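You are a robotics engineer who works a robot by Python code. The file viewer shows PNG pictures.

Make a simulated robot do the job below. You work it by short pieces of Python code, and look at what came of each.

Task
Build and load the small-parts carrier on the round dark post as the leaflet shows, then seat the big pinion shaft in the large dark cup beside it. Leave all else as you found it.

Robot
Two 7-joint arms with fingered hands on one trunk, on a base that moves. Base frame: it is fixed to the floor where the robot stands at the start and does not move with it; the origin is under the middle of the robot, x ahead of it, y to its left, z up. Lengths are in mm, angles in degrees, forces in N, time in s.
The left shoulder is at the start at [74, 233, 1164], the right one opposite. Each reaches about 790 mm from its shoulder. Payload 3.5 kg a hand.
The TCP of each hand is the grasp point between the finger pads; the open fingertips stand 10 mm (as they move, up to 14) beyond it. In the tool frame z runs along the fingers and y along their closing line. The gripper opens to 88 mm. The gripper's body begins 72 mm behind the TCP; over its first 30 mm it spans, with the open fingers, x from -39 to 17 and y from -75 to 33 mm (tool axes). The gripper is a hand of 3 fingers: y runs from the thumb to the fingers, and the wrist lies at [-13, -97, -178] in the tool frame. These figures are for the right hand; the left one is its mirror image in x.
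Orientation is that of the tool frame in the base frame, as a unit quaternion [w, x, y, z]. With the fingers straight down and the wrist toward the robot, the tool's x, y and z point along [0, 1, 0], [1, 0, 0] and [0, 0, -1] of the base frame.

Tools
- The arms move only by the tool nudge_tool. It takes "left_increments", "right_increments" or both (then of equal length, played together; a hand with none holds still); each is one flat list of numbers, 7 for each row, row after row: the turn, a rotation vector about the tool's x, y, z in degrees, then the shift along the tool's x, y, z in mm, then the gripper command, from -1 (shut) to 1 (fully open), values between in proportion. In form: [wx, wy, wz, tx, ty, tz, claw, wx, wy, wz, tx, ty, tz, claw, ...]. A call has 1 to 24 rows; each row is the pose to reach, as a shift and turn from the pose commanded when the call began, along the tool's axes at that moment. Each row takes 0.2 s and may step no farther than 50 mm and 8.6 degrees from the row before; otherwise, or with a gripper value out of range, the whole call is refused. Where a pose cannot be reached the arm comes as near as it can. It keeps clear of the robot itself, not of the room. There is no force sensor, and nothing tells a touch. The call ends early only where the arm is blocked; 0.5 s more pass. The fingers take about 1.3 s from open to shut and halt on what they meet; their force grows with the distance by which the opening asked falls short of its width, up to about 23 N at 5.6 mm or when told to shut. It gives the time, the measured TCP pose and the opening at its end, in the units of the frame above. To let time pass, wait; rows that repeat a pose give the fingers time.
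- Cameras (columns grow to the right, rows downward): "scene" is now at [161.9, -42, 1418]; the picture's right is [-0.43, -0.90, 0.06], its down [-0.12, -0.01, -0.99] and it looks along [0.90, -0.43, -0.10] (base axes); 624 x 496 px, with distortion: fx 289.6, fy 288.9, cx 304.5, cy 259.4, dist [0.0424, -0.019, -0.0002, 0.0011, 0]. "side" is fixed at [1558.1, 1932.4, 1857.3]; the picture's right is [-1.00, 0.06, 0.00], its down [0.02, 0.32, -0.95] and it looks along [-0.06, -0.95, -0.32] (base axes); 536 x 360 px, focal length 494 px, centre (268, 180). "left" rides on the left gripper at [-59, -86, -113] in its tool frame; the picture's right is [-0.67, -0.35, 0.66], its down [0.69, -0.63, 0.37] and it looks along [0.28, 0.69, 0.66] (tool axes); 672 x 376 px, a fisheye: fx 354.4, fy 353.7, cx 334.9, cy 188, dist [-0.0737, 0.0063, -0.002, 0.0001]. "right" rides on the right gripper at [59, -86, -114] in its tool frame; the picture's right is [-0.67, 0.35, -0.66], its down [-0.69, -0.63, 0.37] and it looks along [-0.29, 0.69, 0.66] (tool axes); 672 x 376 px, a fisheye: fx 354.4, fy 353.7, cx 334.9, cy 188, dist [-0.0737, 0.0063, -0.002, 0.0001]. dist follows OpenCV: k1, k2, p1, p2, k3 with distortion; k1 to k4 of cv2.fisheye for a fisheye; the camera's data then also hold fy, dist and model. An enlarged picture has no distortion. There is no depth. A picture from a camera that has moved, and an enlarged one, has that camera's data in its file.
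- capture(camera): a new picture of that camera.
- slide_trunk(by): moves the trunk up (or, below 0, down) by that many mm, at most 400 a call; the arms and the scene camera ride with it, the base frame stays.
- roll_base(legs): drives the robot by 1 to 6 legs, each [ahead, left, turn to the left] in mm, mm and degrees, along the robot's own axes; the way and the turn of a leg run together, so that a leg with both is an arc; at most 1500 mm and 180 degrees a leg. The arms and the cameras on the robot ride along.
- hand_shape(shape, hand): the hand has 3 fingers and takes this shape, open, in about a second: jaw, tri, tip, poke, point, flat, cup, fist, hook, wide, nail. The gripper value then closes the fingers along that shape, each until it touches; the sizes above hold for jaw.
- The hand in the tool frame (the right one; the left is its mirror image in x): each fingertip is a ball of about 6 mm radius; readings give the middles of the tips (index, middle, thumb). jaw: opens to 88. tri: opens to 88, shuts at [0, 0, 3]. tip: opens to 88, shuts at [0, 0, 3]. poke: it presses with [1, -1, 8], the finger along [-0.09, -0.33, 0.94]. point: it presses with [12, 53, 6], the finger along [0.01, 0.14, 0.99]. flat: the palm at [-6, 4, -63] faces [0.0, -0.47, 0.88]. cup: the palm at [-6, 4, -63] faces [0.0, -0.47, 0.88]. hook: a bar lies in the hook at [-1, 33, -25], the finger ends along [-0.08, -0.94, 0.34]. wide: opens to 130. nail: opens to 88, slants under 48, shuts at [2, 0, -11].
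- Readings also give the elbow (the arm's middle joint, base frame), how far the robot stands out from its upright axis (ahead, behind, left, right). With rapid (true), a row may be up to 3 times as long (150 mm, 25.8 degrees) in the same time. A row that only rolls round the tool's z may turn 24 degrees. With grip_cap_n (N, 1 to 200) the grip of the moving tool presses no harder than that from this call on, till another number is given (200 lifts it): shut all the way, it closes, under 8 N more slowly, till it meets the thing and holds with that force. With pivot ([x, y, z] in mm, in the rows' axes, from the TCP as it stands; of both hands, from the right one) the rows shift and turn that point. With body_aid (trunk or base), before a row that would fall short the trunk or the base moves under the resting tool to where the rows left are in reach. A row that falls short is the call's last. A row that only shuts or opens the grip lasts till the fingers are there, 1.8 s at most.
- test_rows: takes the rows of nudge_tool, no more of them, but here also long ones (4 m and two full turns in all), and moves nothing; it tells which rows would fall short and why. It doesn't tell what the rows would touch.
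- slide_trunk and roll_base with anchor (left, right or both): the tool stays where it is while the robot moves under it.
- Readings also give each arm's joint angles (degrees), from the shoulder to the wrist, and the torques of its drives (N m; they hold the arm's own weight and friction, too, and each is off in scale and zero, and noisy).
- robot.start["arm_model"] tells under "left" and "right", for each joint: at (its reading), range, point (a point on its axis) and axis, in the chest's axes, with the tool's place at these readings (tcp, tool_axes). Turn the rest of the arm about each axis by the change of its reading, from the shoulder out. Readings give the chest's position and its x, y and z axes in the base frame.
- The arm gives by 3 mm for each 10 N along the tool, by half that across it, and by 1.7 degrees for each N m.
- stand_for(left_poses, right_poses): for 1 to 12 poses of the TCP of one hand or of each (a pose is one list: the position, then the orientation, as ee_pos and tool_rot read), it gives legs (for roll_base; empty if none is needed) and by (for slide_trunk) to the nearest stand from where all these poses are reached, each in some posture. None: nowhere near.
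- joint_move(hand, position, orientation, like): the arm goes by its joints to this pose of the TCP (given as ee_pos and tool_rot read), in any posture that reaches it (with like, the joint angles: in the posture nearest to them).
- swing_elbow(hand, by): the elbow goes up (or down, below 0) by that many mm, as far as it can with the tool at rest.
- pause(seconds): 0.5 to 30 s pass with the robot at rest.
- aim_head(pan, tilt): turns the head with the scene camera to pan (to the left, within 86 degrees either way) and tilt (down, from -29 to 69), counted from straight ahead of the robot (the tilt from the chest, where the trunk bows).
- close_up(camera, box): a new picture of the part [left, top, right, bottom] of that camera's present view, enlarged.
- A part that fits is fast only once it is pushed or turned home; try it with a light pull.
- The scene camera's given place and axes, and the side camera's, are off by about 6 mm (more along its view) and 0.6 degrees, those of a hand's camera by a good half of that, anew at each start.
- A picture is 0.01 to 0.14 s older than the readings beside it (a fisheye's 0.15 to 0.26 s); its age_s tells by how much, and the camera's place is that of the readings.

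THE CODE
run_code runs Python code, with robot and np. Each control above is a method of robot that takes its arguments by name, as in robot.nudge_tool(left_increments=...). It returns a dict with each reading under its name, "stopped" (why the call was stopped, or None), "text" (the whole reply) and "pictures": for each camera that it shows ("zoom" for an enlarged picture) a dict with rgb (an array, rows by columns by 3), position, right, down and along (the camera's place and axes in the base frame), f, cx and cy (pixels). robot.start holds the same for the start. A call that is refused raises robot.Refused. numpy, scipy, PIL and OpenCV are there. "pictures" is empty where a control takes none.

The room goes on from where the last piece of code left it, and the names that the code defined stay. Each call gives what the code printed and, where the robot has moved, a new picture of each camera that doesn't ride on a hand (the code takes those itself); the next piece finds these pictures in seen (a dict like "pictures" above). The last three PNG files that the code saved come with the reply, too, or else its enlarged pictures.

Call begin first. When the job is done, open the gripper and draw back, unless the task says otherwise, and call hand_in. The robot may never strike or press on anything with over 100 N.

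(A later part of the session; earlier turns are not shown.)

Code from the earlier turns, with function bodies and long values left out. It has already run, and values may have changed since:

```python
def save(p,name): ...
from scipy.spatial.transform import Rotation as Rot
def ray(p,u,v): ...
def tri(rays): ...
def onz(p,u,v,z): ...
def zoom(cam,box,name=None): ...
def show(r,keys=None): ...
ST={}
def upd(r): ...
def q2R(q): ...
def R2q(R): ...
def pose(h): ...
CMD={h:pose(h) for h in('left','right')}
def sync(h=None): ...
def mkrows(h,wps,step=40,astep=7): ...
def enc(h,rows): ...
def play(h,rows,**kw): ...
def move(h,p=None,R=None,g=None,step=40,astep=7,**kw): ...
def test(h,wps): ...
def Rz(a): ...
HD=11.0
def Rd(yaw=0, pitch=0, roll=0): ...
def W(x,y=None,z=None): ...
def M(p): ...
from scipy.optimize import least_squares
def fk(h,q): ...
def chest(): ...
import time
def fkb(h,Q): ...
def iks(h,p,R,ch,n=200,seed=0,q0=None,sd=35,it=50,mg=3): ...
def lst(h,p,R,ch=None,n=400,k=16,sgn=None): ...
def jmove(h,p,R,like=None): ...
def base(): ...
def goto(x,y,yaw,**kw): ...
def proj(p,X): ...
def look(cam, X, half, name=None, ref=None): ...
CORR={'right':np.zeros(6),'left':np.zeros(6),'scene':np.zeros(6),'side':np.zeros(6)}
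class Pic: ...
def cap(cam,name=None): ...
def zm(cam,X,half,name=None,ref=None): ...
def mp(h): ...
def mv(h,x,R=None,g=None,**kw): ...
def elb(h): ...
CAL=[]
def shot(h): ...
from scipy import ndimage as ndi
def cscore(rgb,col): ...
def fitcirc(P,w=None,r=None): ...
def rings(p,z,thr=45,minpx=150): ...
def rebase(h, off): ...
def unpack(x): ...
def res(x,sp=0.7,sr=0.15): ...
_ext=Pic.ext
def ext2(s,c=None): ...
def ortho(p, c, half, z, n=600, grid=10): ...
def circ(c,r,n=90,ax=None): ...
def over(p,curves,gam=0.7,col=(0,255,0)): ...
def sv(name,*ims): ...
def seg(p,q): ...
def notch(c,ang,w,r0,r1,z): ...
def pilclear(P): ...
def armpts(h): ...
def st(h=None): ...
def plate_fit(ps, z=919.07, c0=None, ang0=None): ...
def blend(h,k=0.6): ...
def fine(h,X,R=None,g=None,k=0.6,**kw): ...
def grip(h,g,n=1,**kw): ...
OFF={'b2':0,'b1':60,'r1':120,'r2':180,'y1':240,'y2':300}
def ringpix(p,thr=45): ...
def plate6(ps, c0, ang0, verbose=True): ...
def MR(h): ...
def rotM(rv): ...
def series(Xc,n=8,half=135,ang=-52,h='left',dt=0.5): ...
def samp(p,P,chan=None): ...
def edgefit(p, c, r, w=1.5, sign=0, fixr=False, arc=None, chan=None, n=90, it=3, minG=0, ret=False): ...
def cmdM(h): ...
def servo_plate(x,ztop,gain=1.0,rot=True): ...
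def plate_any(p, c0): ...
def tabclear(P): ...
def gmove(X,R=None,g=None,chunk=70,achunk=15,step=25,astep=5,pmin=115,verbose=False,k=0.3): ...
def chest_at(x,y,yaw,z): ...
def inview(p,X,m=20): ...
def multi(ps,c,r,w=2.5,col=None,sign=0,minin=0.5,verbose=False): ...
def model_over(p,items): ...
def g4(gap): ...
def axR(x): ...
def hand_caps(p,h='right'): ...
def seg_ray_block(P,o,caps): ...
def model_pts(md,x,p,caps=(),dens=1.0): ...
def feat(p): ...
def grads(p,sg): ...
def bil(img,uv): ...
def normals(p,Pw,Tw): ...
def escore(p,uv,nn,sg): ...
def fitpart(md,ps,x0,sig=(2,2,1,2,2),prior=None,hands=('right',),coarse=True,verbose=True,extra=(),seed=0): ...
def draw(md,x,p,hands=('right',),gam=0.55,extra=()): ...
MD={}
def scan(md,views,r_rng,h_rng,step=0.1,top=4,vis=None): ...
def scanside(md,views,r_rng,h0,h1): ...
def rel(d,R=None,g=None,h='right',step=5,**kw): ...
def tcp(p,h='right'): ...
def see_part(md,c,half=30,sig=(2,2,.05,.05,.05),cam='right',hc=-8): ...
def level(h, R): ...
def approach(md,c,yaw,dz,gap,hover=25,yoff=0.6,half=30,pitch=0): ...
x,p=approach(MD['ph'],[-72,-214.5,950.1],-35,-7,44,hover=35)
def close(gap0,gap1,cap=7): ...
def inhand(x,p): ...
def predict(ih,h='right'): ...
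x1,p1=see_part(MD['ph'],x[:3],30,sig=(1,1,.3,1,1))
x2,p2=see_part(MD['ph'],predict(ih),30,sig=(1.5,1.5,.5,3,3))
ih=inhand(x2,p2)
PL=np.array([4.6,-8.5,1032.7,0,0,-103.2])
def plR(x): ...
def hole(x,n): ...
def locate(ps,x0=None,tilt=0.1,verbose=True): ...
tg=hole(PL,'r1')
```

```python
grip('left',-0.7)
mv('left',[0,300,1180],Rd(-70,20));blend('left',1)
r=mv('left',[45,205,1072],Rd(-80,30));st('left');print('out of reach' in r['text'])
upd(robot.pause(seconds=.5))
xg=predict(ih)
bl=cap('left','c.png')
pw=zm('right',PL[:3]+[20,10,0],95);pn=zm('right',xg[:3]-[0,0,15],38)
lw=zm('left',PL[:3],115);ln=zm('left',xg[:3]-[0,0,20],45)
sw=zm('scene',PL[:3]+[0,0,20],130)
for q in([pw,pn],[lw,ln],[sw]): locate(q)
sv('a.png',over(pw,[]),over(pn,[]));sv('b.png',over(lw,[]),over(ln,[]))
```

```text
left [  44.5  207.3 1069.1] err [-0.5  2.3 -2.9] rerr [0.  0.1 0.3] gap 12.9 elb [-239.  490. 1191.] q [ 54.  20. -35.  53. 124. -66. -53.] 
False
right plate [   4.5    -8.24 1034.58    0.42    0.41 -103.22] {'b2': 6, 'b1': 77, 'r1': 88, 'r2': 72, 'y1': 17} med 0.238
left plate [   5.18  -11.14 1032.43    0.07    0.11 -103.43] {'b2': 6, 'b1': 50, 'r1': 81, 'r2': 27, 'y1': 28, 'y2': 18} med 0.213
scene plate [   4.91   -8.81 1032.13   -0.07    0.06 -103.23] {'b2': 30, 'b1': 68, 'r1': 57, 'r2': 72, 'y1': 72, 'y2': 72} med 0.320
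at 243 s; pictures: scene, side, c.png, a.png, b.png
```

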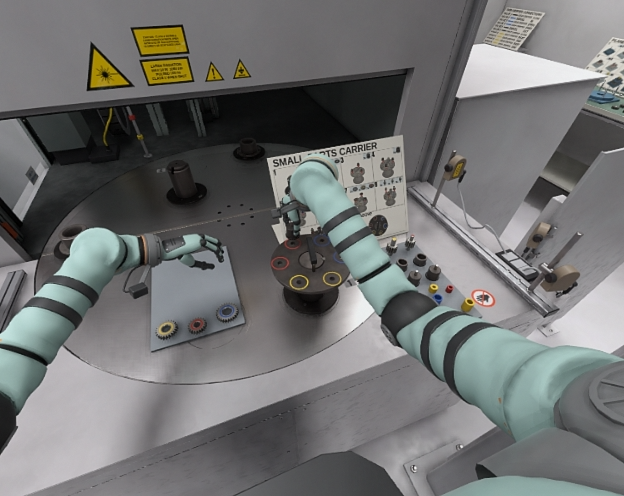

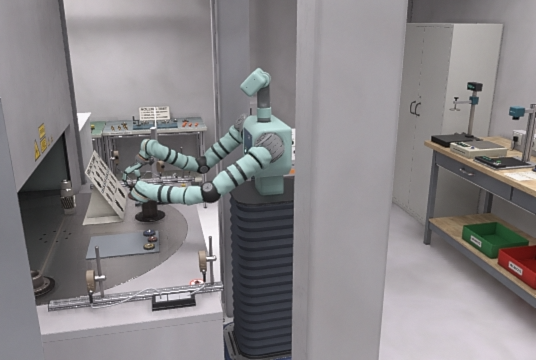

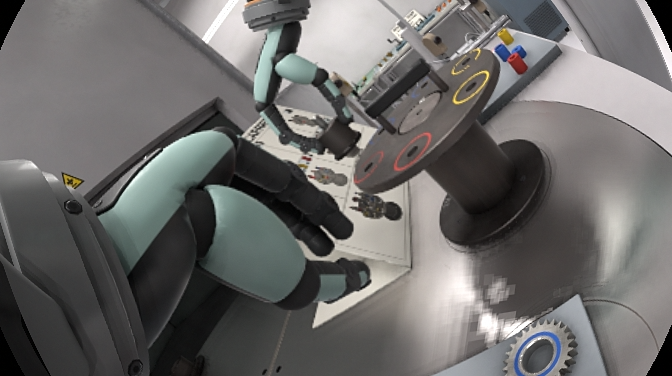

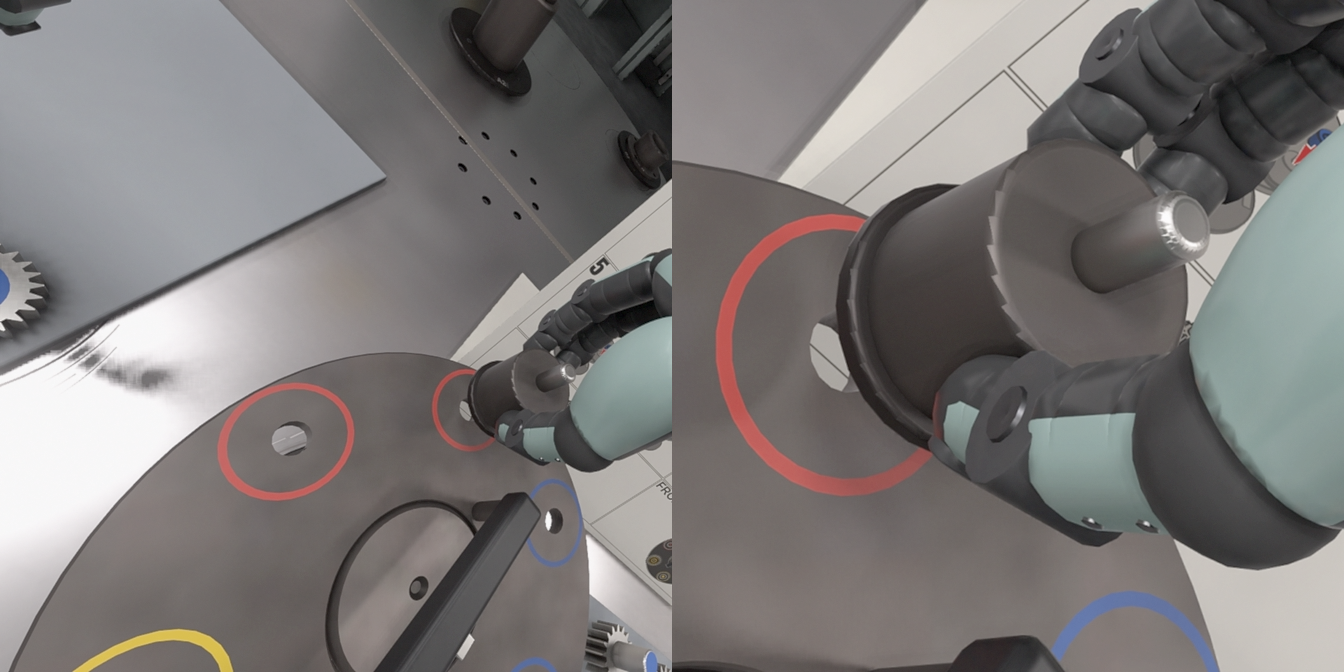

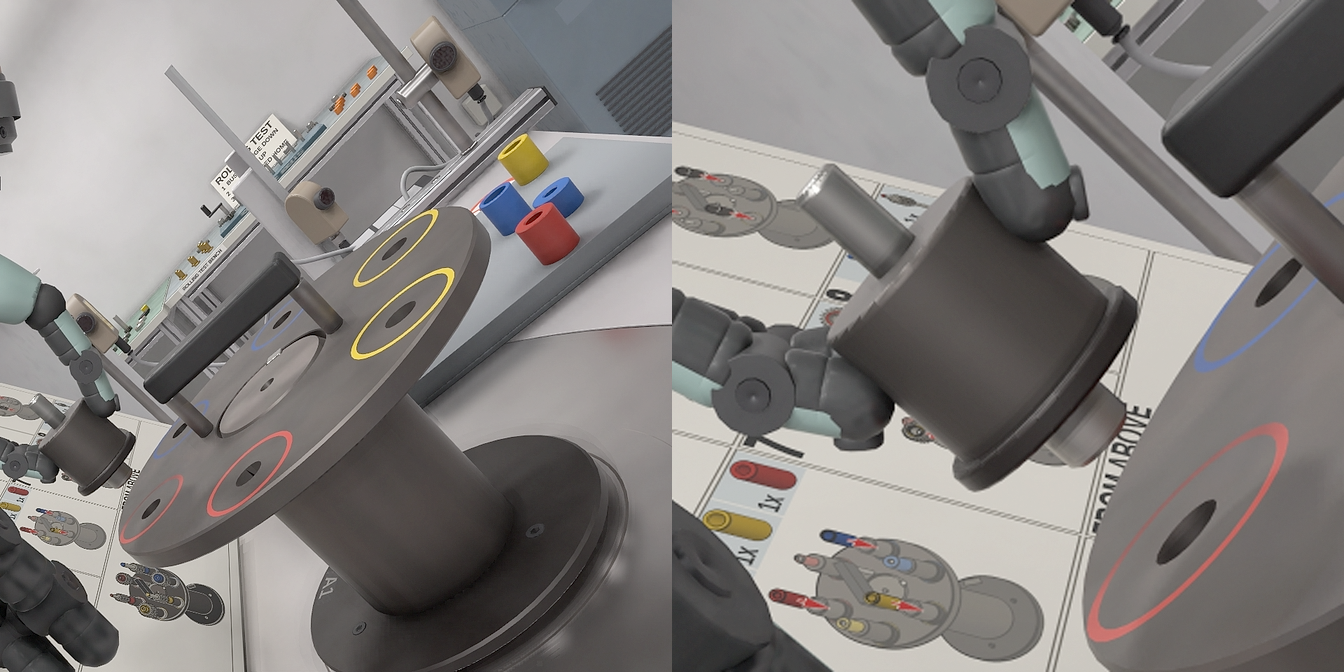

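```python
import inspect
RR=[19.88]
def locate(ps,x0=None,tilt=0.1,verbose=True,freer=False):
    x=(PL if x0 is None else x0).copy();x0=x.copy();A=np.linspace(0,2*np.pi,72,endpoint=False);U=np.c_[np.cos(A),np.sin(A),0*A];r0=RR[0];x=np.r_[x,r0]
    for p in ps:
        if not hasattr(p,'_cs'): p._cs={c:cscore(p.rgb,c) for c in 'ryb'}
    for it,w in enumerate([4,2,0.8,0.8]):
        obs=[];t=np.arange(-w-2.6,w+2.6,0.1)
        for p in ps:
            for n in OFF:
                c=hole(x,n);Uw=U@plR(x).T;V=samp(p,c+Uw[:,None]*(r0+t)[None,:,None],p._cs[n[0]])[...,0];ok=~np.isnan(V).any(1);V=np.nan_to_num(V)
                box=ndi.uniform_filter1d(V,17,axis=1);box[:,abs(t)>w]=-99;j=box.argmax(1);pk=box.max(1);ii=np.arange(len(A))
                lo=V[ii,np.clip(j-22,0,len(t)-1)];hi=V[ii,np.clip(j+22,0,len(t)-1)]
                ok&=(pk>35)&(lo<0.3*pk)&(hi<0.3*pk)
                Wt=np.clip((V-0.3*pk[:,None])/(0.4*abs(pk[:,None])+1e-6),0,1)*(abs(t[None]-t[j][:,None])<2.2);tc=(Wt*t).sum(1)/(Wt.sum(1)+1e-9)
                wid=Wt.sum(1)*0.1;ok&=(wid>1.6)&(wid<2.9)
                if ok.sum()>=5: obs.append((p,n,p.proj(c+Uw[ok]*(r0+tc[ok])[:,None]),np.median(wid[ok])))
        D_=[]
        for p,n,uv,_ in obs:
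            o,R=p.ext();D_.append((o,np.c_[(uv[:,0]-p.cx)/p.f,(uv[:,1]-p.cy)/p.f,np.ones(len(uv))]@R.T,75.82*np.array([np.cos(np.radians(OFF[n])),np.sin(np.radians(OFF[n]))])))
        if not D_: print('no rings');return None
        def f(x):
            R=plR(x);out=[]
            for o,d,cs in D_:
                ol=R.T@(o-x[:3]);dl=d@R;out.append((np.linalg.norm(ol[:2]+dl[:,:2]*(-ol[2]/dl[:,2])[:,None]-cs,axis=1)-x[6])/0.25)
            return np.concatenate(out+[(x-np.r_[x0[:3],0,0,x0[5],r0])/np.array([2,2,1.5,tilt,tilt,2,1 if freer else 0.003])])
        s=least_squares(f,x,loss='soft_l1',f_scale=0.5);x=s.x
    locate.n={}
    for p,n,uv,_ in obs: locate.n[n]=locate.n.get(n,0)+len(uv)
    if verbose: print(ps[0].cam,'plate',x if freer else x[:6],locate.n,'med %.3f'%(np.median(abs(s.fun))*.25),np.round([o[3] for o in obs],1) if freer else '')
    return x[:6]
for q in([pw,pn],[lw,ln],[sw]): locate(q,freer=True)
```

```text
right plate [   4.37   -7.93 1034.4     0.12   -0.02 -103.21   19.53] {'b2': 6, 'b1': 76, 'r1': 92, 'r2': 72, 'y1': 18} med 0.036 [2.3 2.4 2.7 2.5 2.4 2.3 2.4]
left plate [   5.03  -10.09 1032.69    0.07    0.09 -103.3    19.53] {'b2': 7, 'b1': 55, 'r1': 86, 'r2': 29, 'y1': 31, 'y2': 19} med 0.057 [2.5 2.5 2.6 2.6 2.5 2.5 2.4 2.5]
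scene plate [   3.63   -8.22 1033.51   -0.02    0.04 -103.22   19.53] {'b2': 30, 'b1': 68, 'r1': 58, 'r2': 72, 'y1': 72, 'y2': 72} med 0.017 [2.5 2.5 2.6 2.6 2.5 2.5]
at 243 s; pictures: none, as the robot has not moved
```

```python
RR[0]=19.53;PL=np.array([3.6,-8.2,1033.4,0,0,-103.2]);PLN=PL.copy()
def ext3(s,c=None):
    o,R=ext2(s,c);T=getattr(s,'T',None)
    return (o,R) if T is None else (T[0]@o+T[1],T[0]@R)
Pic.ext=ext3
LASTPL={}
def align(ps,verbose=False,tilt=0.1):
    for p in ps: p.T=None
    x=locate(ps,x0=PL,verbose=verbose,tilt=tilt)
    if x is None or sum(locate.n.values())<25: print('weak ring fit',ps[0].cam,locate.n if x is not None else None)
    if x is None: return None
    R=plR(PLN)@plR(x).T
    for p in ps: p.T=(R,PLN[:3]-R@x[:3])
    LASTPL[ps[0].cam]=x;return x
def tcp(p,h='right'):
    t,R=M(p.st[h+'_ee_pos']),Rz(-HD)@q2R(p.st[h+'_tool_rot']);T=getattr(p,'T',None)
    return (t,R) if T is None or p.cam!=h else (T[0]@t+T[1],T[0]@R)
MD['ph']['circ']+=[(5.7,-37.5)];MD['ph']['side']+=[(5.7,-37.5,-29.4)];MD['ph']['solid']+=[(5.7,-38,-29.4)]
align([pw,pn]);align([lw,ln])
xa=fitpart(MD['ph'],[pn],xg,sig=(2,2,2,2,2));xb=fitpart(MD['ph'],[ln],xg,sig=(2,2,2,2,2));xc=fitpart(MD['ph'],[pn,ln],xg,sig=(2,2,2,2,2))
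print(scanside(MD['ph'],[(ln,xc)],(5,6.5),-36,-33),scan(MD['ph'],[(ln,xc)],(4,6.2),(-40,-35),vis=(6.0,-37.5)),scan(MD['ph'],[(ln,xc)],(17,18.6),(-30.5,-26)),scanside(MD['ph'],[(ln,xc)],(14.5,16),-24,-12),scanside(MD['ph'],[(ln,xc)],(3.4,4.5),3,12))
sv('a.png',draw(MD['ph'],xc,pn),draw(MD['ph'],xc,ln))
print(edgefit(pw,hole(PLN,'r2'),6,sign=0),edgefit(ln,hole(PLN,'r1'),6,sign=1))
def handpos():
    upd(robot.pause(seconds=.5));p=zm('right',PL[:3]+[20,10,0],95);align([p]);return tcp(p)[0],mp('right')[0]
h0,m0_=handpos();c0=cmdM('right')
for d in [[0,0,0],[0,0,0],[.5,0,0],[.5,0,0],[.5,0,0],[-.5,0,0],[-.5,0,0],[-.5,0,0],[0,.5,0],[0,.5,0],[0,-.5,0],[0,-.5,0],[0,0,-1],[0,0,-1],[0,0,-1],[0,0,1],[0,0,2]]:
    rel(d);h1,m1=handpos();print(cmdM('right')-c0,'true',h1-h0,'dev',h1-h0-(cmdM('right')-c0),'read',m1-m0_)
```

```text
fit [  74.66   13.01 1091.55   -0.1     0.85] sd [0.19 0.11 0.23 0.17 0.21] [(195, 273, 0.058)]
fit [  74.78   12.85 1089.92    2.4     1.36] sd [0.18 0.48 0.09 0.26 0.15] [(193, 348, 0.072)]
fit [  74.79   12.94 1091.06   -0.29    0.36] sd [0.04 0.04 0.05 0.12 0.11] [(194, 274, 0.064), (162, 347, 0.1)]
5.85 [(4.3, -39.8, 0.64), (4.8, -39.6, 0.62), (5.3, -39.4, 0.58), (6.0, -38.6, 0.58)] [(17.7, -29.9, 0.75), (17.0, -30.2, 0.75), (17.3, -26.1, 0.54), (18.0, -26.7, 0.53)] 15.4 3.95
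(array([  19.86,   66.26, 1033.4 ]), 5.11, 0.84) (array([  75.98,   14.27, 1033.4 ]), 6.19, 0.78)
[0. 0. 0.] true [-0.3   0.46  1.08] dev [-0.3   0.46  1.08] read [-0.41 -0.02  1.1 ]
[0. 0. 0.] true [-0.24  0.04  1.01] dev [-0.24  0.04  1.01] read [-0.41 -0.02  1.1 ]
[ 0.5 -0.   0. ] true [0.13 0.24 1.17] dev [-0.37  0.24  1.17] read [0.04 0.2  1.2 ]
[ 1. -0.  0.] true [0.84 0.9  2.08] dev [-0.16  0.9   2.08] read [1.35 0.14 1.5 ]
[ 1.5 -0.   0. ] true [1.34 1.08 2.1 ] dev [-0.16  1.08  2.1 ] read [1.8  0.36 1.5 ]
[ 1. -0.  0.] true [1.34 1.07 2.08] dev [0.34 1.07 2.08] read [1.8  0.36 1.5 ]
[ 0.5 -0.   0. ] true [1.3  0.7  4.22] dev [0.8  0.7  4.22] read [0.89 1.46 3.2 ]
[0. 0. 0.] true [1.45 0.66 4.25] dev [1.45 0.66 4.25] read [0.89 1.46 3.2 ]
[-0.   0.5  0. ] true [0.88 0.95 3.17] dev [0.88 0.45 3.17] read [1.05 2.24 2.2 ]
[-0.  1.  0.] true [-0.03  1.58  2.55] dev [-0.03  0.58  2.55] read [1.21 2.01 2.7 ]
[-0.   0.5  0. ] true [0.09 1.55 2.45] dev [0.09 1.05 2.45] read [1.3  1.99 2.6 ]
[0. 0. 0.] true [1.12 1.54 5.11] dev [1.12 1.54 5.11] read [1.15 2.22 3.9 ]
[ 0.  0. -1.] true [-0.3   1.02  4.13] dev [-0.3   1.02  5.13] read [0.66 1.3  2.7 ]
[ 0.  0. -2.] true [0.53 0.77 0.56] dev [0.53 0.77 2.56] read [0.26 1.88 0.4 ]
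[ 0.  0. -3.] true [ 1.8   0.91 -0.62] dev [1.8  0.91 2.38] read [ 1.88  1.27 -0.6 ]
[ 0.  0. -2.] true [ 1.33  1.35 -0.6 ] dev [1.33 1.35 1.4 ] read [ 1.46  1.75 -0.6 ]
[0. 0. 0.] true [1.06 2.51 1.21] dev [1.06 2.51 1.21] read [0.61 2.63 1.5 ]
at 260 s; pictures: scene, side, a.png
```

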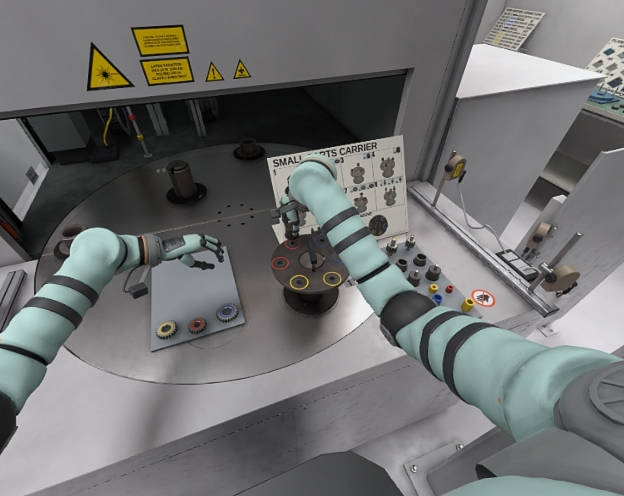

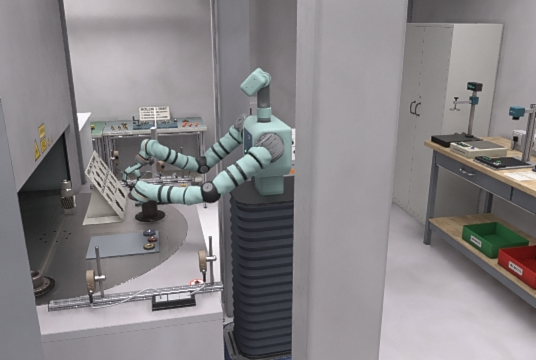

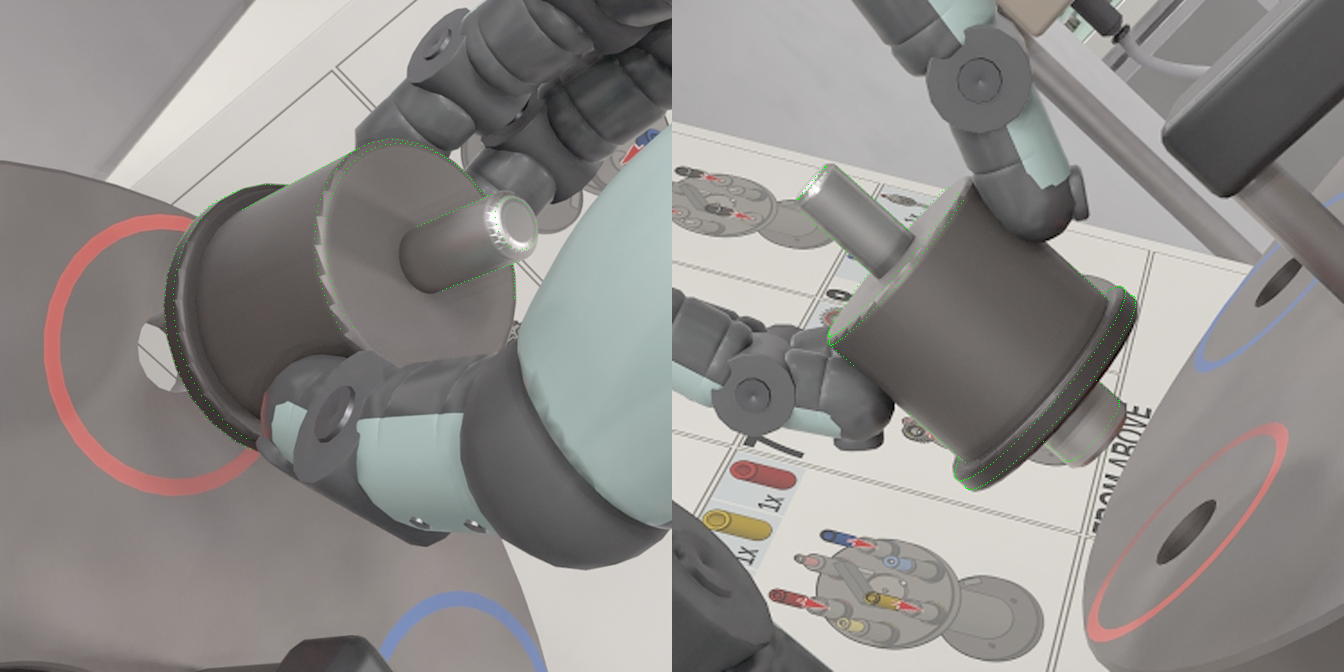

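```python
MD['ph']=dict(circ=[(14.5,0),(15.35,-0.9),(17.95,-27.0),(17.9,-29.4),(3.0,15.4),(4.8,-39.6)],side=[(15.35,-27,-1),(3.95,0.5,14.4),(5.85,-38.6,-29.9)],solid=[(15.35,-27,-0.9),(14.5,-1,0),(17.9,-29.7,-27.0),(3.95,0,14.5),(5.85,-38.6,-29.7)],r=15.35,H=29.9,L=39.6,hc=-12,half=36)
IH={}
def measure(md,xg=None,sig=(1.5,1.5,1.5,2,2),cams=('right','left'),verbose=True,extra=(),held=True):
    upd(robot.pause(seconds=.5))
    if xg is None: xg=predict(IH['ih'])
    xg=np.r_[xg,0,0][:5];c=xg[:3]+[0,0,md['hc']];ps=[];measure.wide={}
    for cam in cams:
        b=cap(cam)
        if cam=='right':
            v=PLN[:3]*0.55+np.array([c[0],c[1],PLN[2]])*0.45;w=zm(cam,v,80,ref=b);n=zm(cam,c,md['half'],ref=b)
        elif cam=='left': w=zm(cam,PLN[:3],105,ref=b);n=zm(cam,c,md['half']*1.15,ref=b)
        else: w=zm(cam,PLN[:3],125,ref=b);n=zm(cam,c,max(60,md['half']*1.5),ref=b)
        align([w,n]);ps.append(n);measure.wide[cam]=w
    if held and cams[0]=='right' and getattr(ps[0],'T',None) is not None:
        xg=xg.copy();xg[:3]=ps[0].T[0]@xg[:3]+ps[0].T[1]
    x=fitpart(md,ps,xg,sig=sig,prior=np.array(sig)*1.5,verbose=False,extra=extra)
    if held: IH['ih']=inhand(x,ps[0])
    measure.ps=ps;measure.x=x;measure.md=md;measure.extra=extra
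    return x
def tip(md,x): return x[:3]-axR(x)[:,2]*md['L']
def showm(name='a.png'): sv(name,*[draw(measure.md,measure.x,p,extra=measure.extra) for p in measure.ps])
def rep(md,x,T):
    e=tip(md,x)-T;pl=LASTPL.get('left',LASTPL.get('right'))
    print('tip-entry',e,'tilt',x[3:],'| inhand',IH['ih'][0].round(1),'gap',ST['right_finger_gap'],'| q',[(a,c) for a,b,c in fitpart.q],'| plate',pl[[2,3,4,5]]);return e
def step_to(md,x,T,zt,gain=0.8,rot=True,step=2.0):
    # bring the part's tip to T+zt with the axis upright
    tp=tip(md,x);R=CMD['right'][1];t=tcp(measure.ps[0])[0];dR=np.eye(3)
    if rot and np.hypot(x[3],x[4])>0.7:
        dR=Rot.from_rotvec(np.radians([-x[3]*gain,-x[4]*gain,0])).as_matrix();R=Rz(HD)@dR@Rz(-HD)@R
    d=(T+[0,0,zt]-tp)*[gain,gain,1]+(dR@(t-tp)-(t-tp))
    return rel(d,R,step=step,astep=1)
def align_over(md,T,hs=(12,7,4,2.5),tol=0.55,maxit=6,**kw):
    x=measure(md,**kw);e=rep(md,x,T)
    for zt in hs:
        if e[2]<zt-0.5: continue
        step_to(md,x,T,zt,gain=0.9 if zt>5 else 0.75,step=4 if e[2]-zt>8 else 2);x=measure(md,**kw);e=rep(md,x,T)
    for i in range(maxit):
        if np.hypot(*e[:2])<tol and np.hypot(*x[3:])<1.5 and e[2]<4.5: break
        step_to(md,x,T,hs[-1],gain=0.7);x=measure(md,**kw);e=rep(md,x,T)
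    return x,e
IH['ih']=inhand(xc,pn);t0=time.time()
T=hole(PLN,'r1');x,e=align_over(MD['ph'],T);print(time.time()-t0);showm()
```

```text
tip-entry [-0.61  1.42 18.5 ] tilt [-0.98 -1.28] | inhand [ 1.4 -1.1 -6.9] gap 25.6 | q [(195, 0.071), (225, 0.098)] | plate [1032.82    0.05    0.05 -103.3 ]
tip-entry [-0.26 -0.96 13.22] tilt [-0.01  0.17] | inhand [ 1.4  0.2 -5.8] gap 25.6 | q [(191, 0.056), (208, 0.089)] | plate [1032.8     0.05    0.05 -103.29]
tip-entry [0.04 0.36 7.05] tilt [-0.11  0.25] | inhand [-0.1 -1.  -5.5] gap 25.6 | q [(195, 0.054), (210, 0.094)] | plate [1032.82    0.05    0.04 -103.29]
tip-entry [-0.45 -0.37  4.45] tilt [0.11 0.35] | inhand [ 0.3 -1.5 -6.6] gap 25.6 | q [(199, 0.053), (219, 0.097)] | plate [1032.7     0.05    0.05 -103.3 ]
tip-entry [1.12 0.94 2.43] tilt [0.14 0.3 ] | inhand [ 2.3 -1.  -7.6] gap 25.6 | q [(195, 0.065), (218, 0.11)] | plate [1032.82    0.05    0.05 -103.3 ]
tip-entry [-0.05 -0.51  2.4 ] tilt [0.   0.32] | inhand [ 2.4 -0.8 -5. ] gap 25.6 | q [(194, 0.053), (211, 0.092)] | plate [1032.76    0.05    0.05 -103.29]
70.20646834373474
at 267 s; pictures: scene, side, a.png
```

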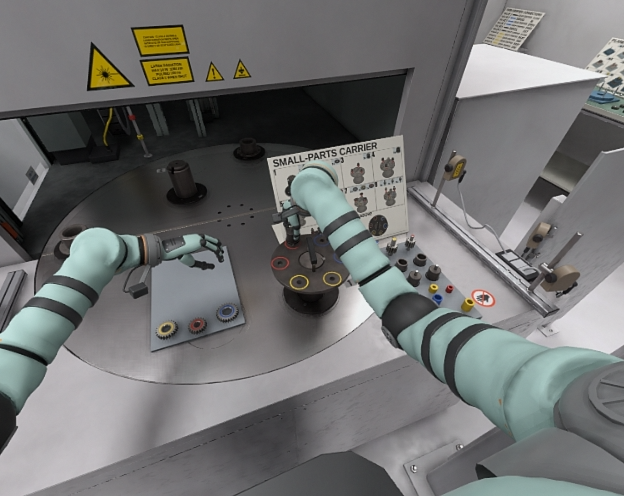

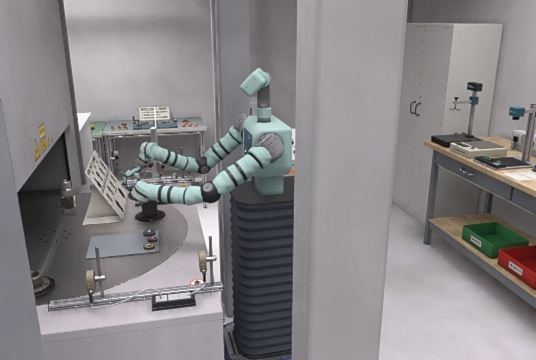

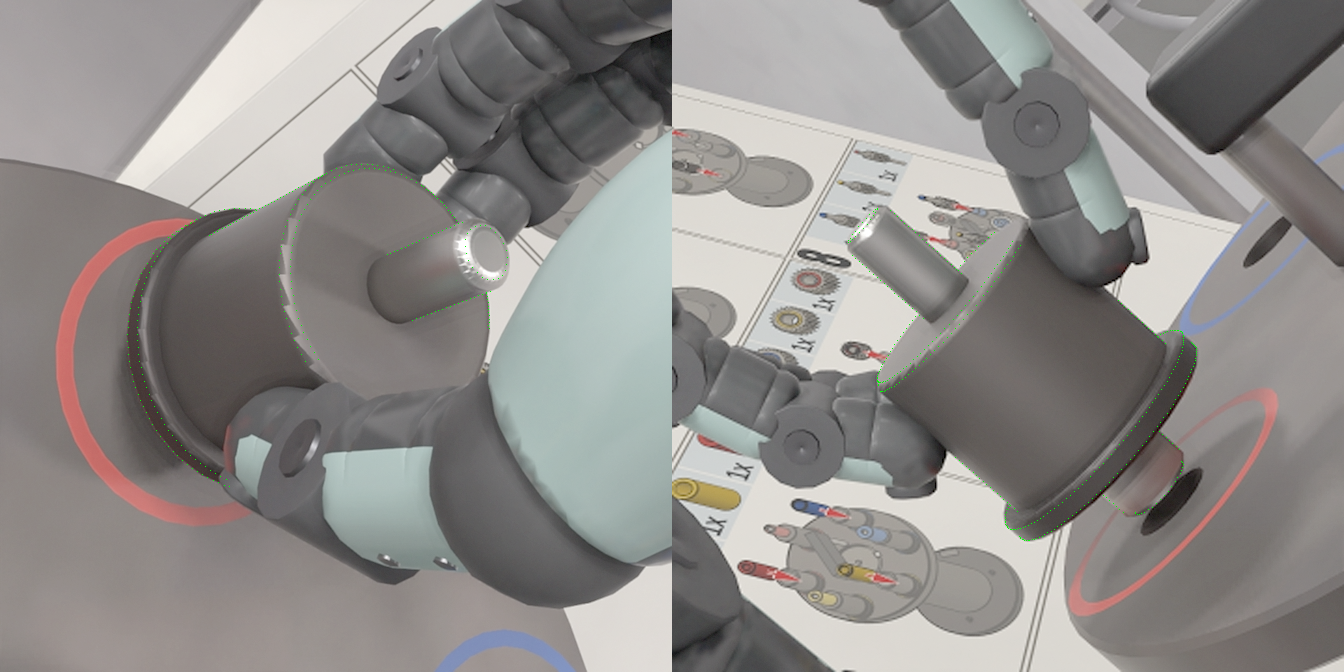

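```python
C2T={}
for h in('right','left'):
    ts=[];rs=[]
    for cam,b,zs in CAL:
        if cam!=h: continue
        t,R=M(b.st[h+'_ee_pos']),Rz(-HD)@q2R(b.st[h+'_tool_rot']);o,Rc=_ext(b,CORR[h])
        ts.append(R.T@(o-t));rs.append(R.T@Rc)
    C2T[h]=(np.mean(ts,0),Rot.from_matrix(rs).mean().as_matrix());print(h,C2T[h][0],np.std(ts,0),np.degrees((Rot.from_matrix(rs)*Rot.from_matrix(C2T[h][1]).inv()).magnitude()).round(2))
def tcp(p,h='right'):
    if p.cam!=h: return M(p.st[h+'_ee_pos']),Rz(-HD)@q2R(p.st[h+'_tool_rot'])
    o,Rc=p.ext();R=Rc@C2T[h][1].T;return o-R@C2T[h][0],R
def hand_caps(p,h='right'):
    t,R=tcp(p,h);ft=np.array(p.st[h+'_fingertips']);m=1 if h=='right' else -1;caps=[]
    for i in (0,1):
        a_=ft[i];b_=a_+np.array([0,11,-25]);c_=a_+np.array([-2*m,12,-60]);caps+=[(a_,b_,7.0),(b_,c_,9)]
    a_=ft[2];b_=a_+np.array([0,-17,-28]);c_=np.array([-5*m,-40,-75]);caps+=[(a_,b_,8.5),(b_,c_,15)]
    return [(t+R@a_,t+R@b_,r) for a_,b_,r in caps]
IH['ih']=inhand(x,measure.ps[0]);print(IH['ih'])
md=MD['ph']
rel([0,0.3,-5],step=1.3);x=measure(md);e=rep(md,x,T);showm()
```

```text
right [  58.93  -87.59 -116.25] [0.81 0.74 0.88] [0.2  0.09 0.07 0.1  0.16 0.13 0.18 0.07 0.15 0.11 0.07 0.17]
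left [ -63.3   -91.63 -118.49] [0.9  0.68 0.63] [0.18 0.16 0.09 0.12 0.1  0.18 0.13 0.14]
(array([ 1.53, -0.34, -6.6 ]), array([ 0.01, -0.01, -1.  ]))
tip-entry [-0.21 -0.09 -2.89] tilt [-0.76 -0.03] | inhand [ 1.6 -0.2 -6.5] gap 25.6 | q [(216, 0.06), (198, 0.073)] | plate [1032.71    0.05    0.03 -103.3 ]
at 268 s; pictures: scene, side, a.png
```

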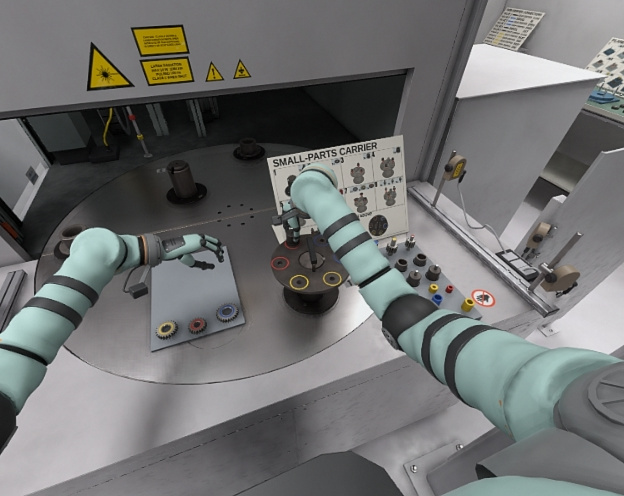

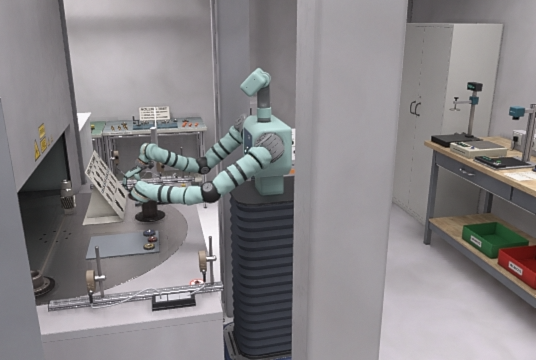

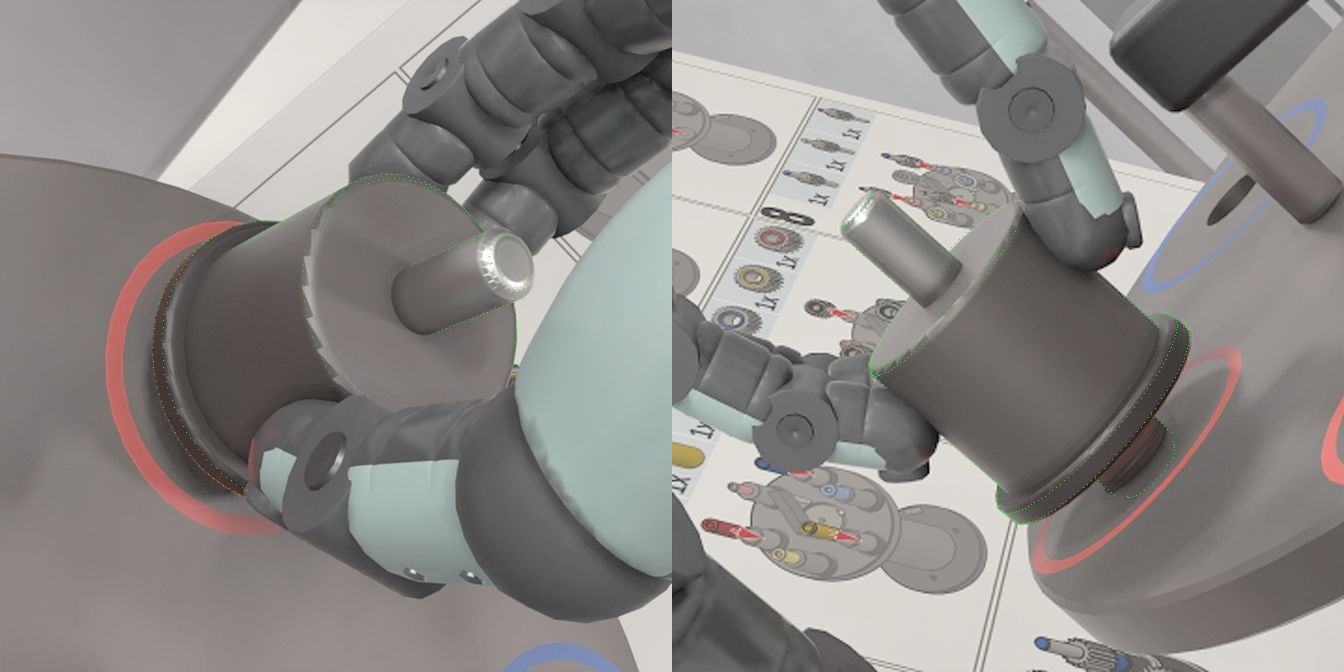

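```python
_mp=model_pts;CLIP=[None]
def model_pts(md,x,p,caps=(),dens=1.0):
    P,T,ids=_mp(md,x,p,caps,dens)
    if CLIP[0] is not None and len(P):
        ok=(P@axR(x).T+x[:3])[:,2]>CLIP[0];P,T,ids=P[ok],T[ok],ids[ok]
    return P,T,ids
def release(gap,n=6):
    g0=ST['right_finger_gap']
    play('right',[(CMD['right'][0],CMD['right'][1],g4(g)) for g in np.linspace(g0,gap,n)]);upd(robot.pause(seconds=.5))
CLIP[0]=T[2]+0.3
rel([0,-0.3,-6.6],step=1.3);x=measure(md);e=rep(md,x,T)
if e[2]<-8.7:
    release(44);x=measure(md,x,held=False);e=rep(md,x,T)
showm()
```

```text
tip-entry [-0.07  0.06 -9.59] tilt [0.05 0.29] | inhand [ 1.5  0.1 -6.3] gap 24.4 | q [(191, 0.062), (175, 0.086)] | plate [1032.78    0.04    0.06 -103.3 ]
tip-entry [-0.28  0.12 -9.54] tilt [0.13 0.13] | inhand [ 1.5  0.1 -6.3] gap 42.4 | q [(267, 0.06), (256, 0.077)] | plate [1032.8     0.03    0.06 -103.29]
at 274 s; pictures: scene, side, a.png
```

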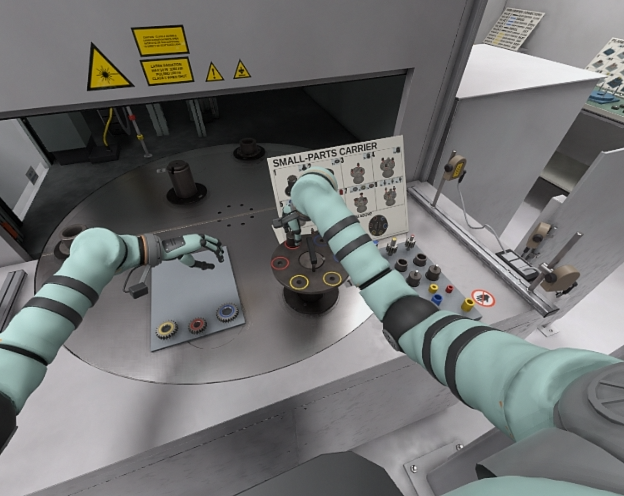

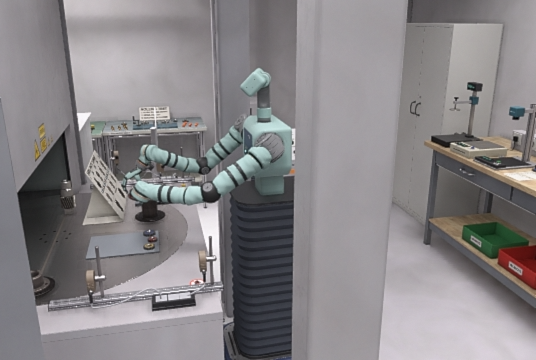

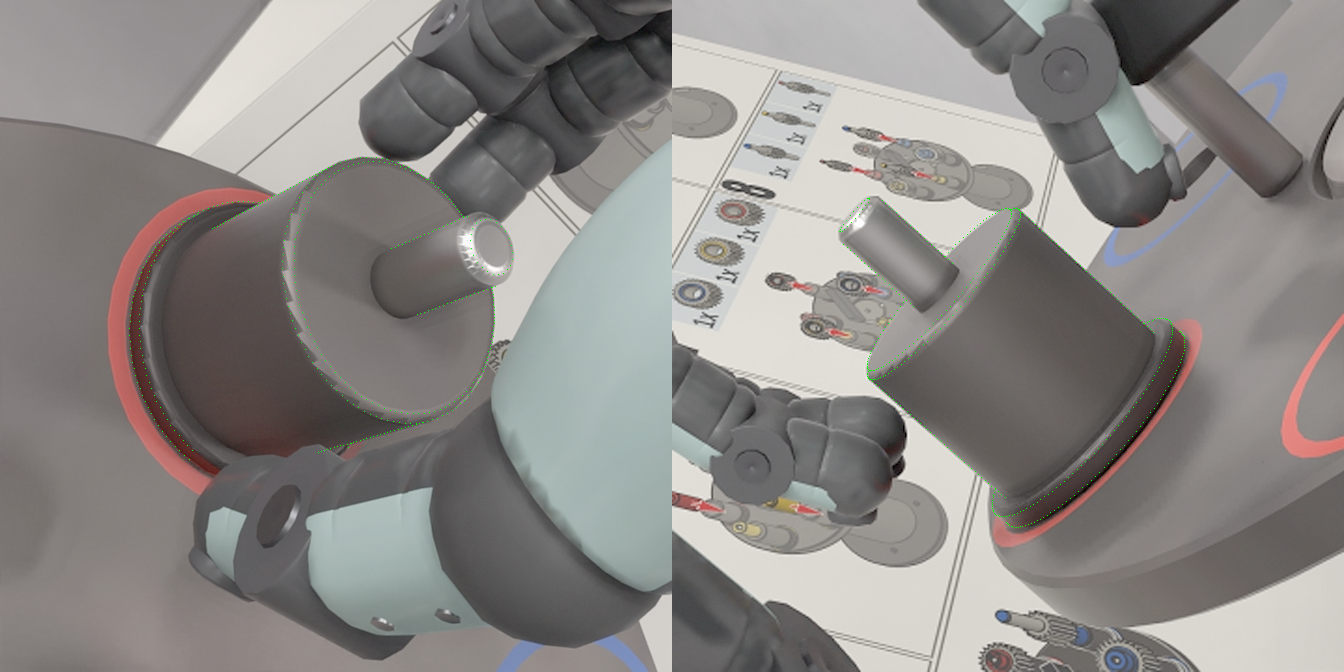

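```python
SEAT={'r1':x.copy()}
def up(z=1135):
    c=cmdM('right');mv('right',[c[0],c[1],c[2]+25],step=6);mv('right',[c[0],c[1],max(z,c[2]+25)],step=20)
def pick(md,c,yaw,dz,gap,cap_=7,hover=35,zsafe=1135,half=None,yoff=0.6,lift=(8,22),pitch=0):
    CLIP[0]=None;half=half or md.get('phalf',30)
    gmove([c[0],c[1],zsafe-(30 if c[1]<-250 else 0)],Rd(yaw,pitch),g=g4(gap))
    x,p=approach(md,c,yaw,dz,gap,hover=hover,half=half,yoff=yoff,pitch=pitch)
    close(gap,2*md['r']+3,cap_)
    x1,p1=see_part(md,x[:3],half,sig=(1,1,.3,1,1));ih=inhand(x1,p1);print('in hand',ih)
    rel([0,0,lift[0]],step=2);rel([0,0,lift[1]],step=6);upd(robot.pause(seconds=.5));print(ST['right_finger_gap'],ST['right_fingertips'])
    x2,p2=see_part(md,predict(ih),half,sig=(1.5,1.5,.5,3,3));IH['ih']=inhand(x2,p2);print('in hand',IH['ih'])
    sv('a.png',draw(md,x1,p1),draw(md,x2,p2))
def carry(md,T,yaw,zsafe=1135,above=22,pitch=0):
    c=cmdM('right');gmove([c[0],c[1],max(c[2],zsafe-(30 if c[1]<-250 else 0))],step=20)
    R=Rd(yaw,pitch);Rm=Rz(-HD)@R;ih=IH['ih'];tp=Rm@(ih[0]-ih[1]*md['L'])
    if c[1]<-250: gmove([c[0]*.7-20,-190,zsafe])
    gmove([T[0]-tp[0],T[1]-tp[1],zsafe],R);blend('right',.5)
    gmove(T+[0,0,above]-tp,R,step=12);st('right')
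up()
pick(MD['ph'],[-74,-276,950.1],-35,-7,44)
```

```text
fit [ -74.3  -277.77  950.13    0.35    0.08] sd [0.04 0.07 0.09 0.15 0.1 ] [(270, 334, 0.06)]
to go [ -0.42   0.4  -35.95]
fit [ -74.33 -276.48  949.32    0.04    0.13] sd [0.07 0.14 0.18 0.1  0.13] [(260, 340, 0.062)]
to go [-0.01  0.39  0.55]
right [ -73.9 -276.2  942.3] err [ 1.1 -0.9  0.1] rerr [-0.2 -0.2 -0.3] gap 42.4 elb [-440. -160. 1075.] q [ 10.  25.  16.  90.  32. -84.  48.] pil 189
gap 24.3 [[7.5, 17.7, 2.7], [-7.2, 18.0, 3.6], [-0.3, -18.7, 2.5]]
fit [ -75.37 -275.41  949.31    2.49    1.63] sd [0.08 0.17 0.22 0.21 0.16] [(199, 287, 0.071)]
in hand (array([ 0.62, -1.08, -7.54]), array([-0.02,  0.05, -1.  ]))
24.3 [[7.5, 17.7, 2.7], [-7.2, 18.0, 3.6], [-0.3, -18.7, 2.5]]
fit [ -75.27 -276.08  981.6     0.93   -0.02] sd [0.08 0.16 0.2  0.17 0.13] [(229, 282, 0.052)]
in hand (array([-0.1 , -0.01, -6.78]), array([-0.01,  0.01, -1.  ]))
at 294 s; pictures: scene, side, a.png
```

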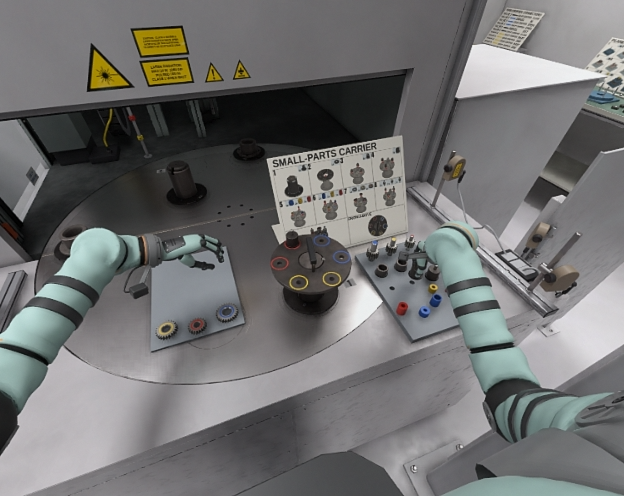

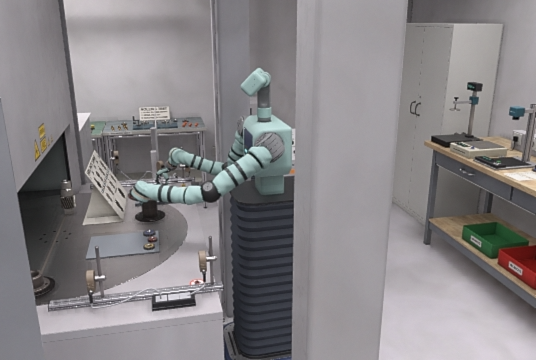

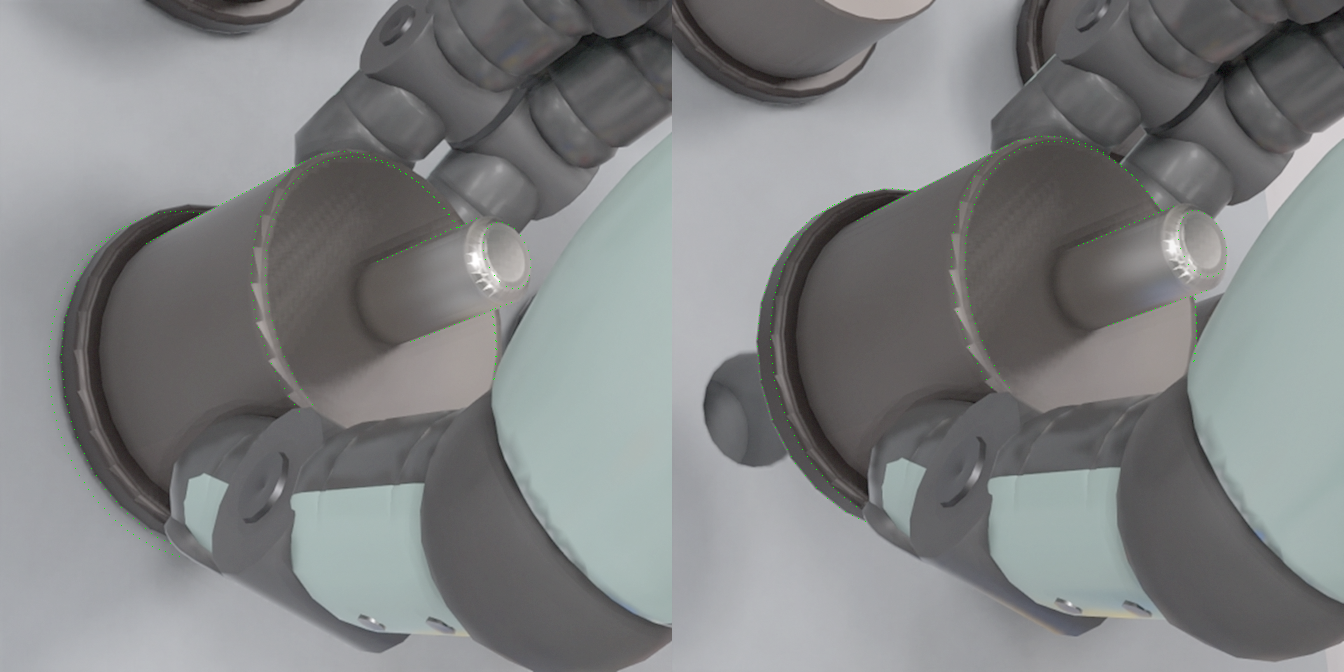

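```python
def occl(skip=None):
    u=Rz(PLN[5]+90)@np.array([1.,0,0]);c=PLN[:3];z=np.array([0,0,1.])
    caps=[(c+32*z,c+32*z+s*35*u,9.5) for s in(1,-1)]+[(c+s*36*u,c+s*36*u+25*z,5) for s in(1,-1)]
    for n,lst_ in STACK.items():
        if n==skip: continue
        h=hole(PLN,n)
        for r,z0,z1 in lst_:
            if r>(z1-z0)/2+3:
                for a_ in np.radians([0,45,90,135]):
                    d=np.array([np.cos(a_),np.sin(a_),0])*(r-(z1-z0)/2);m=h+z*(z0+z1)/2;caps.append((m-d,m+d,(z1-z0)/2+1))
            else: caps.append((h+z*(z0+r*.5),h+z*max(z0+r*.5,z1-r*.5),r+1.5))
    return caps
STACK={'r1':[(15.5,0,30),(4,30,45.5)]}
md=MD['ph'];n='b2';T=hole(PLN,n);CLIP[0]=T[2]+0.3
carry(md,T,0)
x,e=align_over(md,T,hs=(10,5,2.5),extra=occl(n));showm()
```

```text
right [ -14.7  -82.  1087.1] err [-1.5  0.4 -1.1] rerr [ 0.3 -0.   0. ] gap 24.0 elb [-341. -103. 1091.] q [  28.   15.    9.  105.   54. -118.   42.] pil 277
tip-entry [-0.28  0.76 20.75] tilt [ 0.6  -0.06] | inhand [-0.1  0.  -6.4] gap 24.0 | q [(208, 0.054), (167, 0.065)] | plate [1032.85    0.07   -0.02 -103.32]
tip-entry [-0.14  0.7  10.94] tilt [ 0.54 -0.12] | inhand [-0.   0.  -6.4] gap 24.0 | q [(204, 0.046), (117, 0.057)] | plate [1032.75    0.08   -0.02 -103.29]
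tip-entry [ 0.04 -0.67  5.28] tilt [ 0.26 -0.33] | inhand [ 0.2  0.1 -6.4] gap 24.0 | q [(206, 0.065), (120, 0.071)] | plate [1032.85    0.07   -0.02 -103.3 ]
tip-entry [ 0.52 -0.23  1.98] tilt [ 0.28 -0.18] | inhand [ 0.2  0.  -6.5] gap 24.0 | q [(203, 0.075), (135, 0.063)] | plate [1032.8     0.08   -0.01 -103.3 ]
tip-entry [-0.14 -0.09  2.05] tilt [ 0.25 -0.19] | inhand [ 0.3  0.  -6.5] gap 24.0 | q [(204, 0.066), (125, 0.06)] | plate [1032.76    0.08   -0.02 -103.29]
at 309 s; pictures: scene, side, a.png
```

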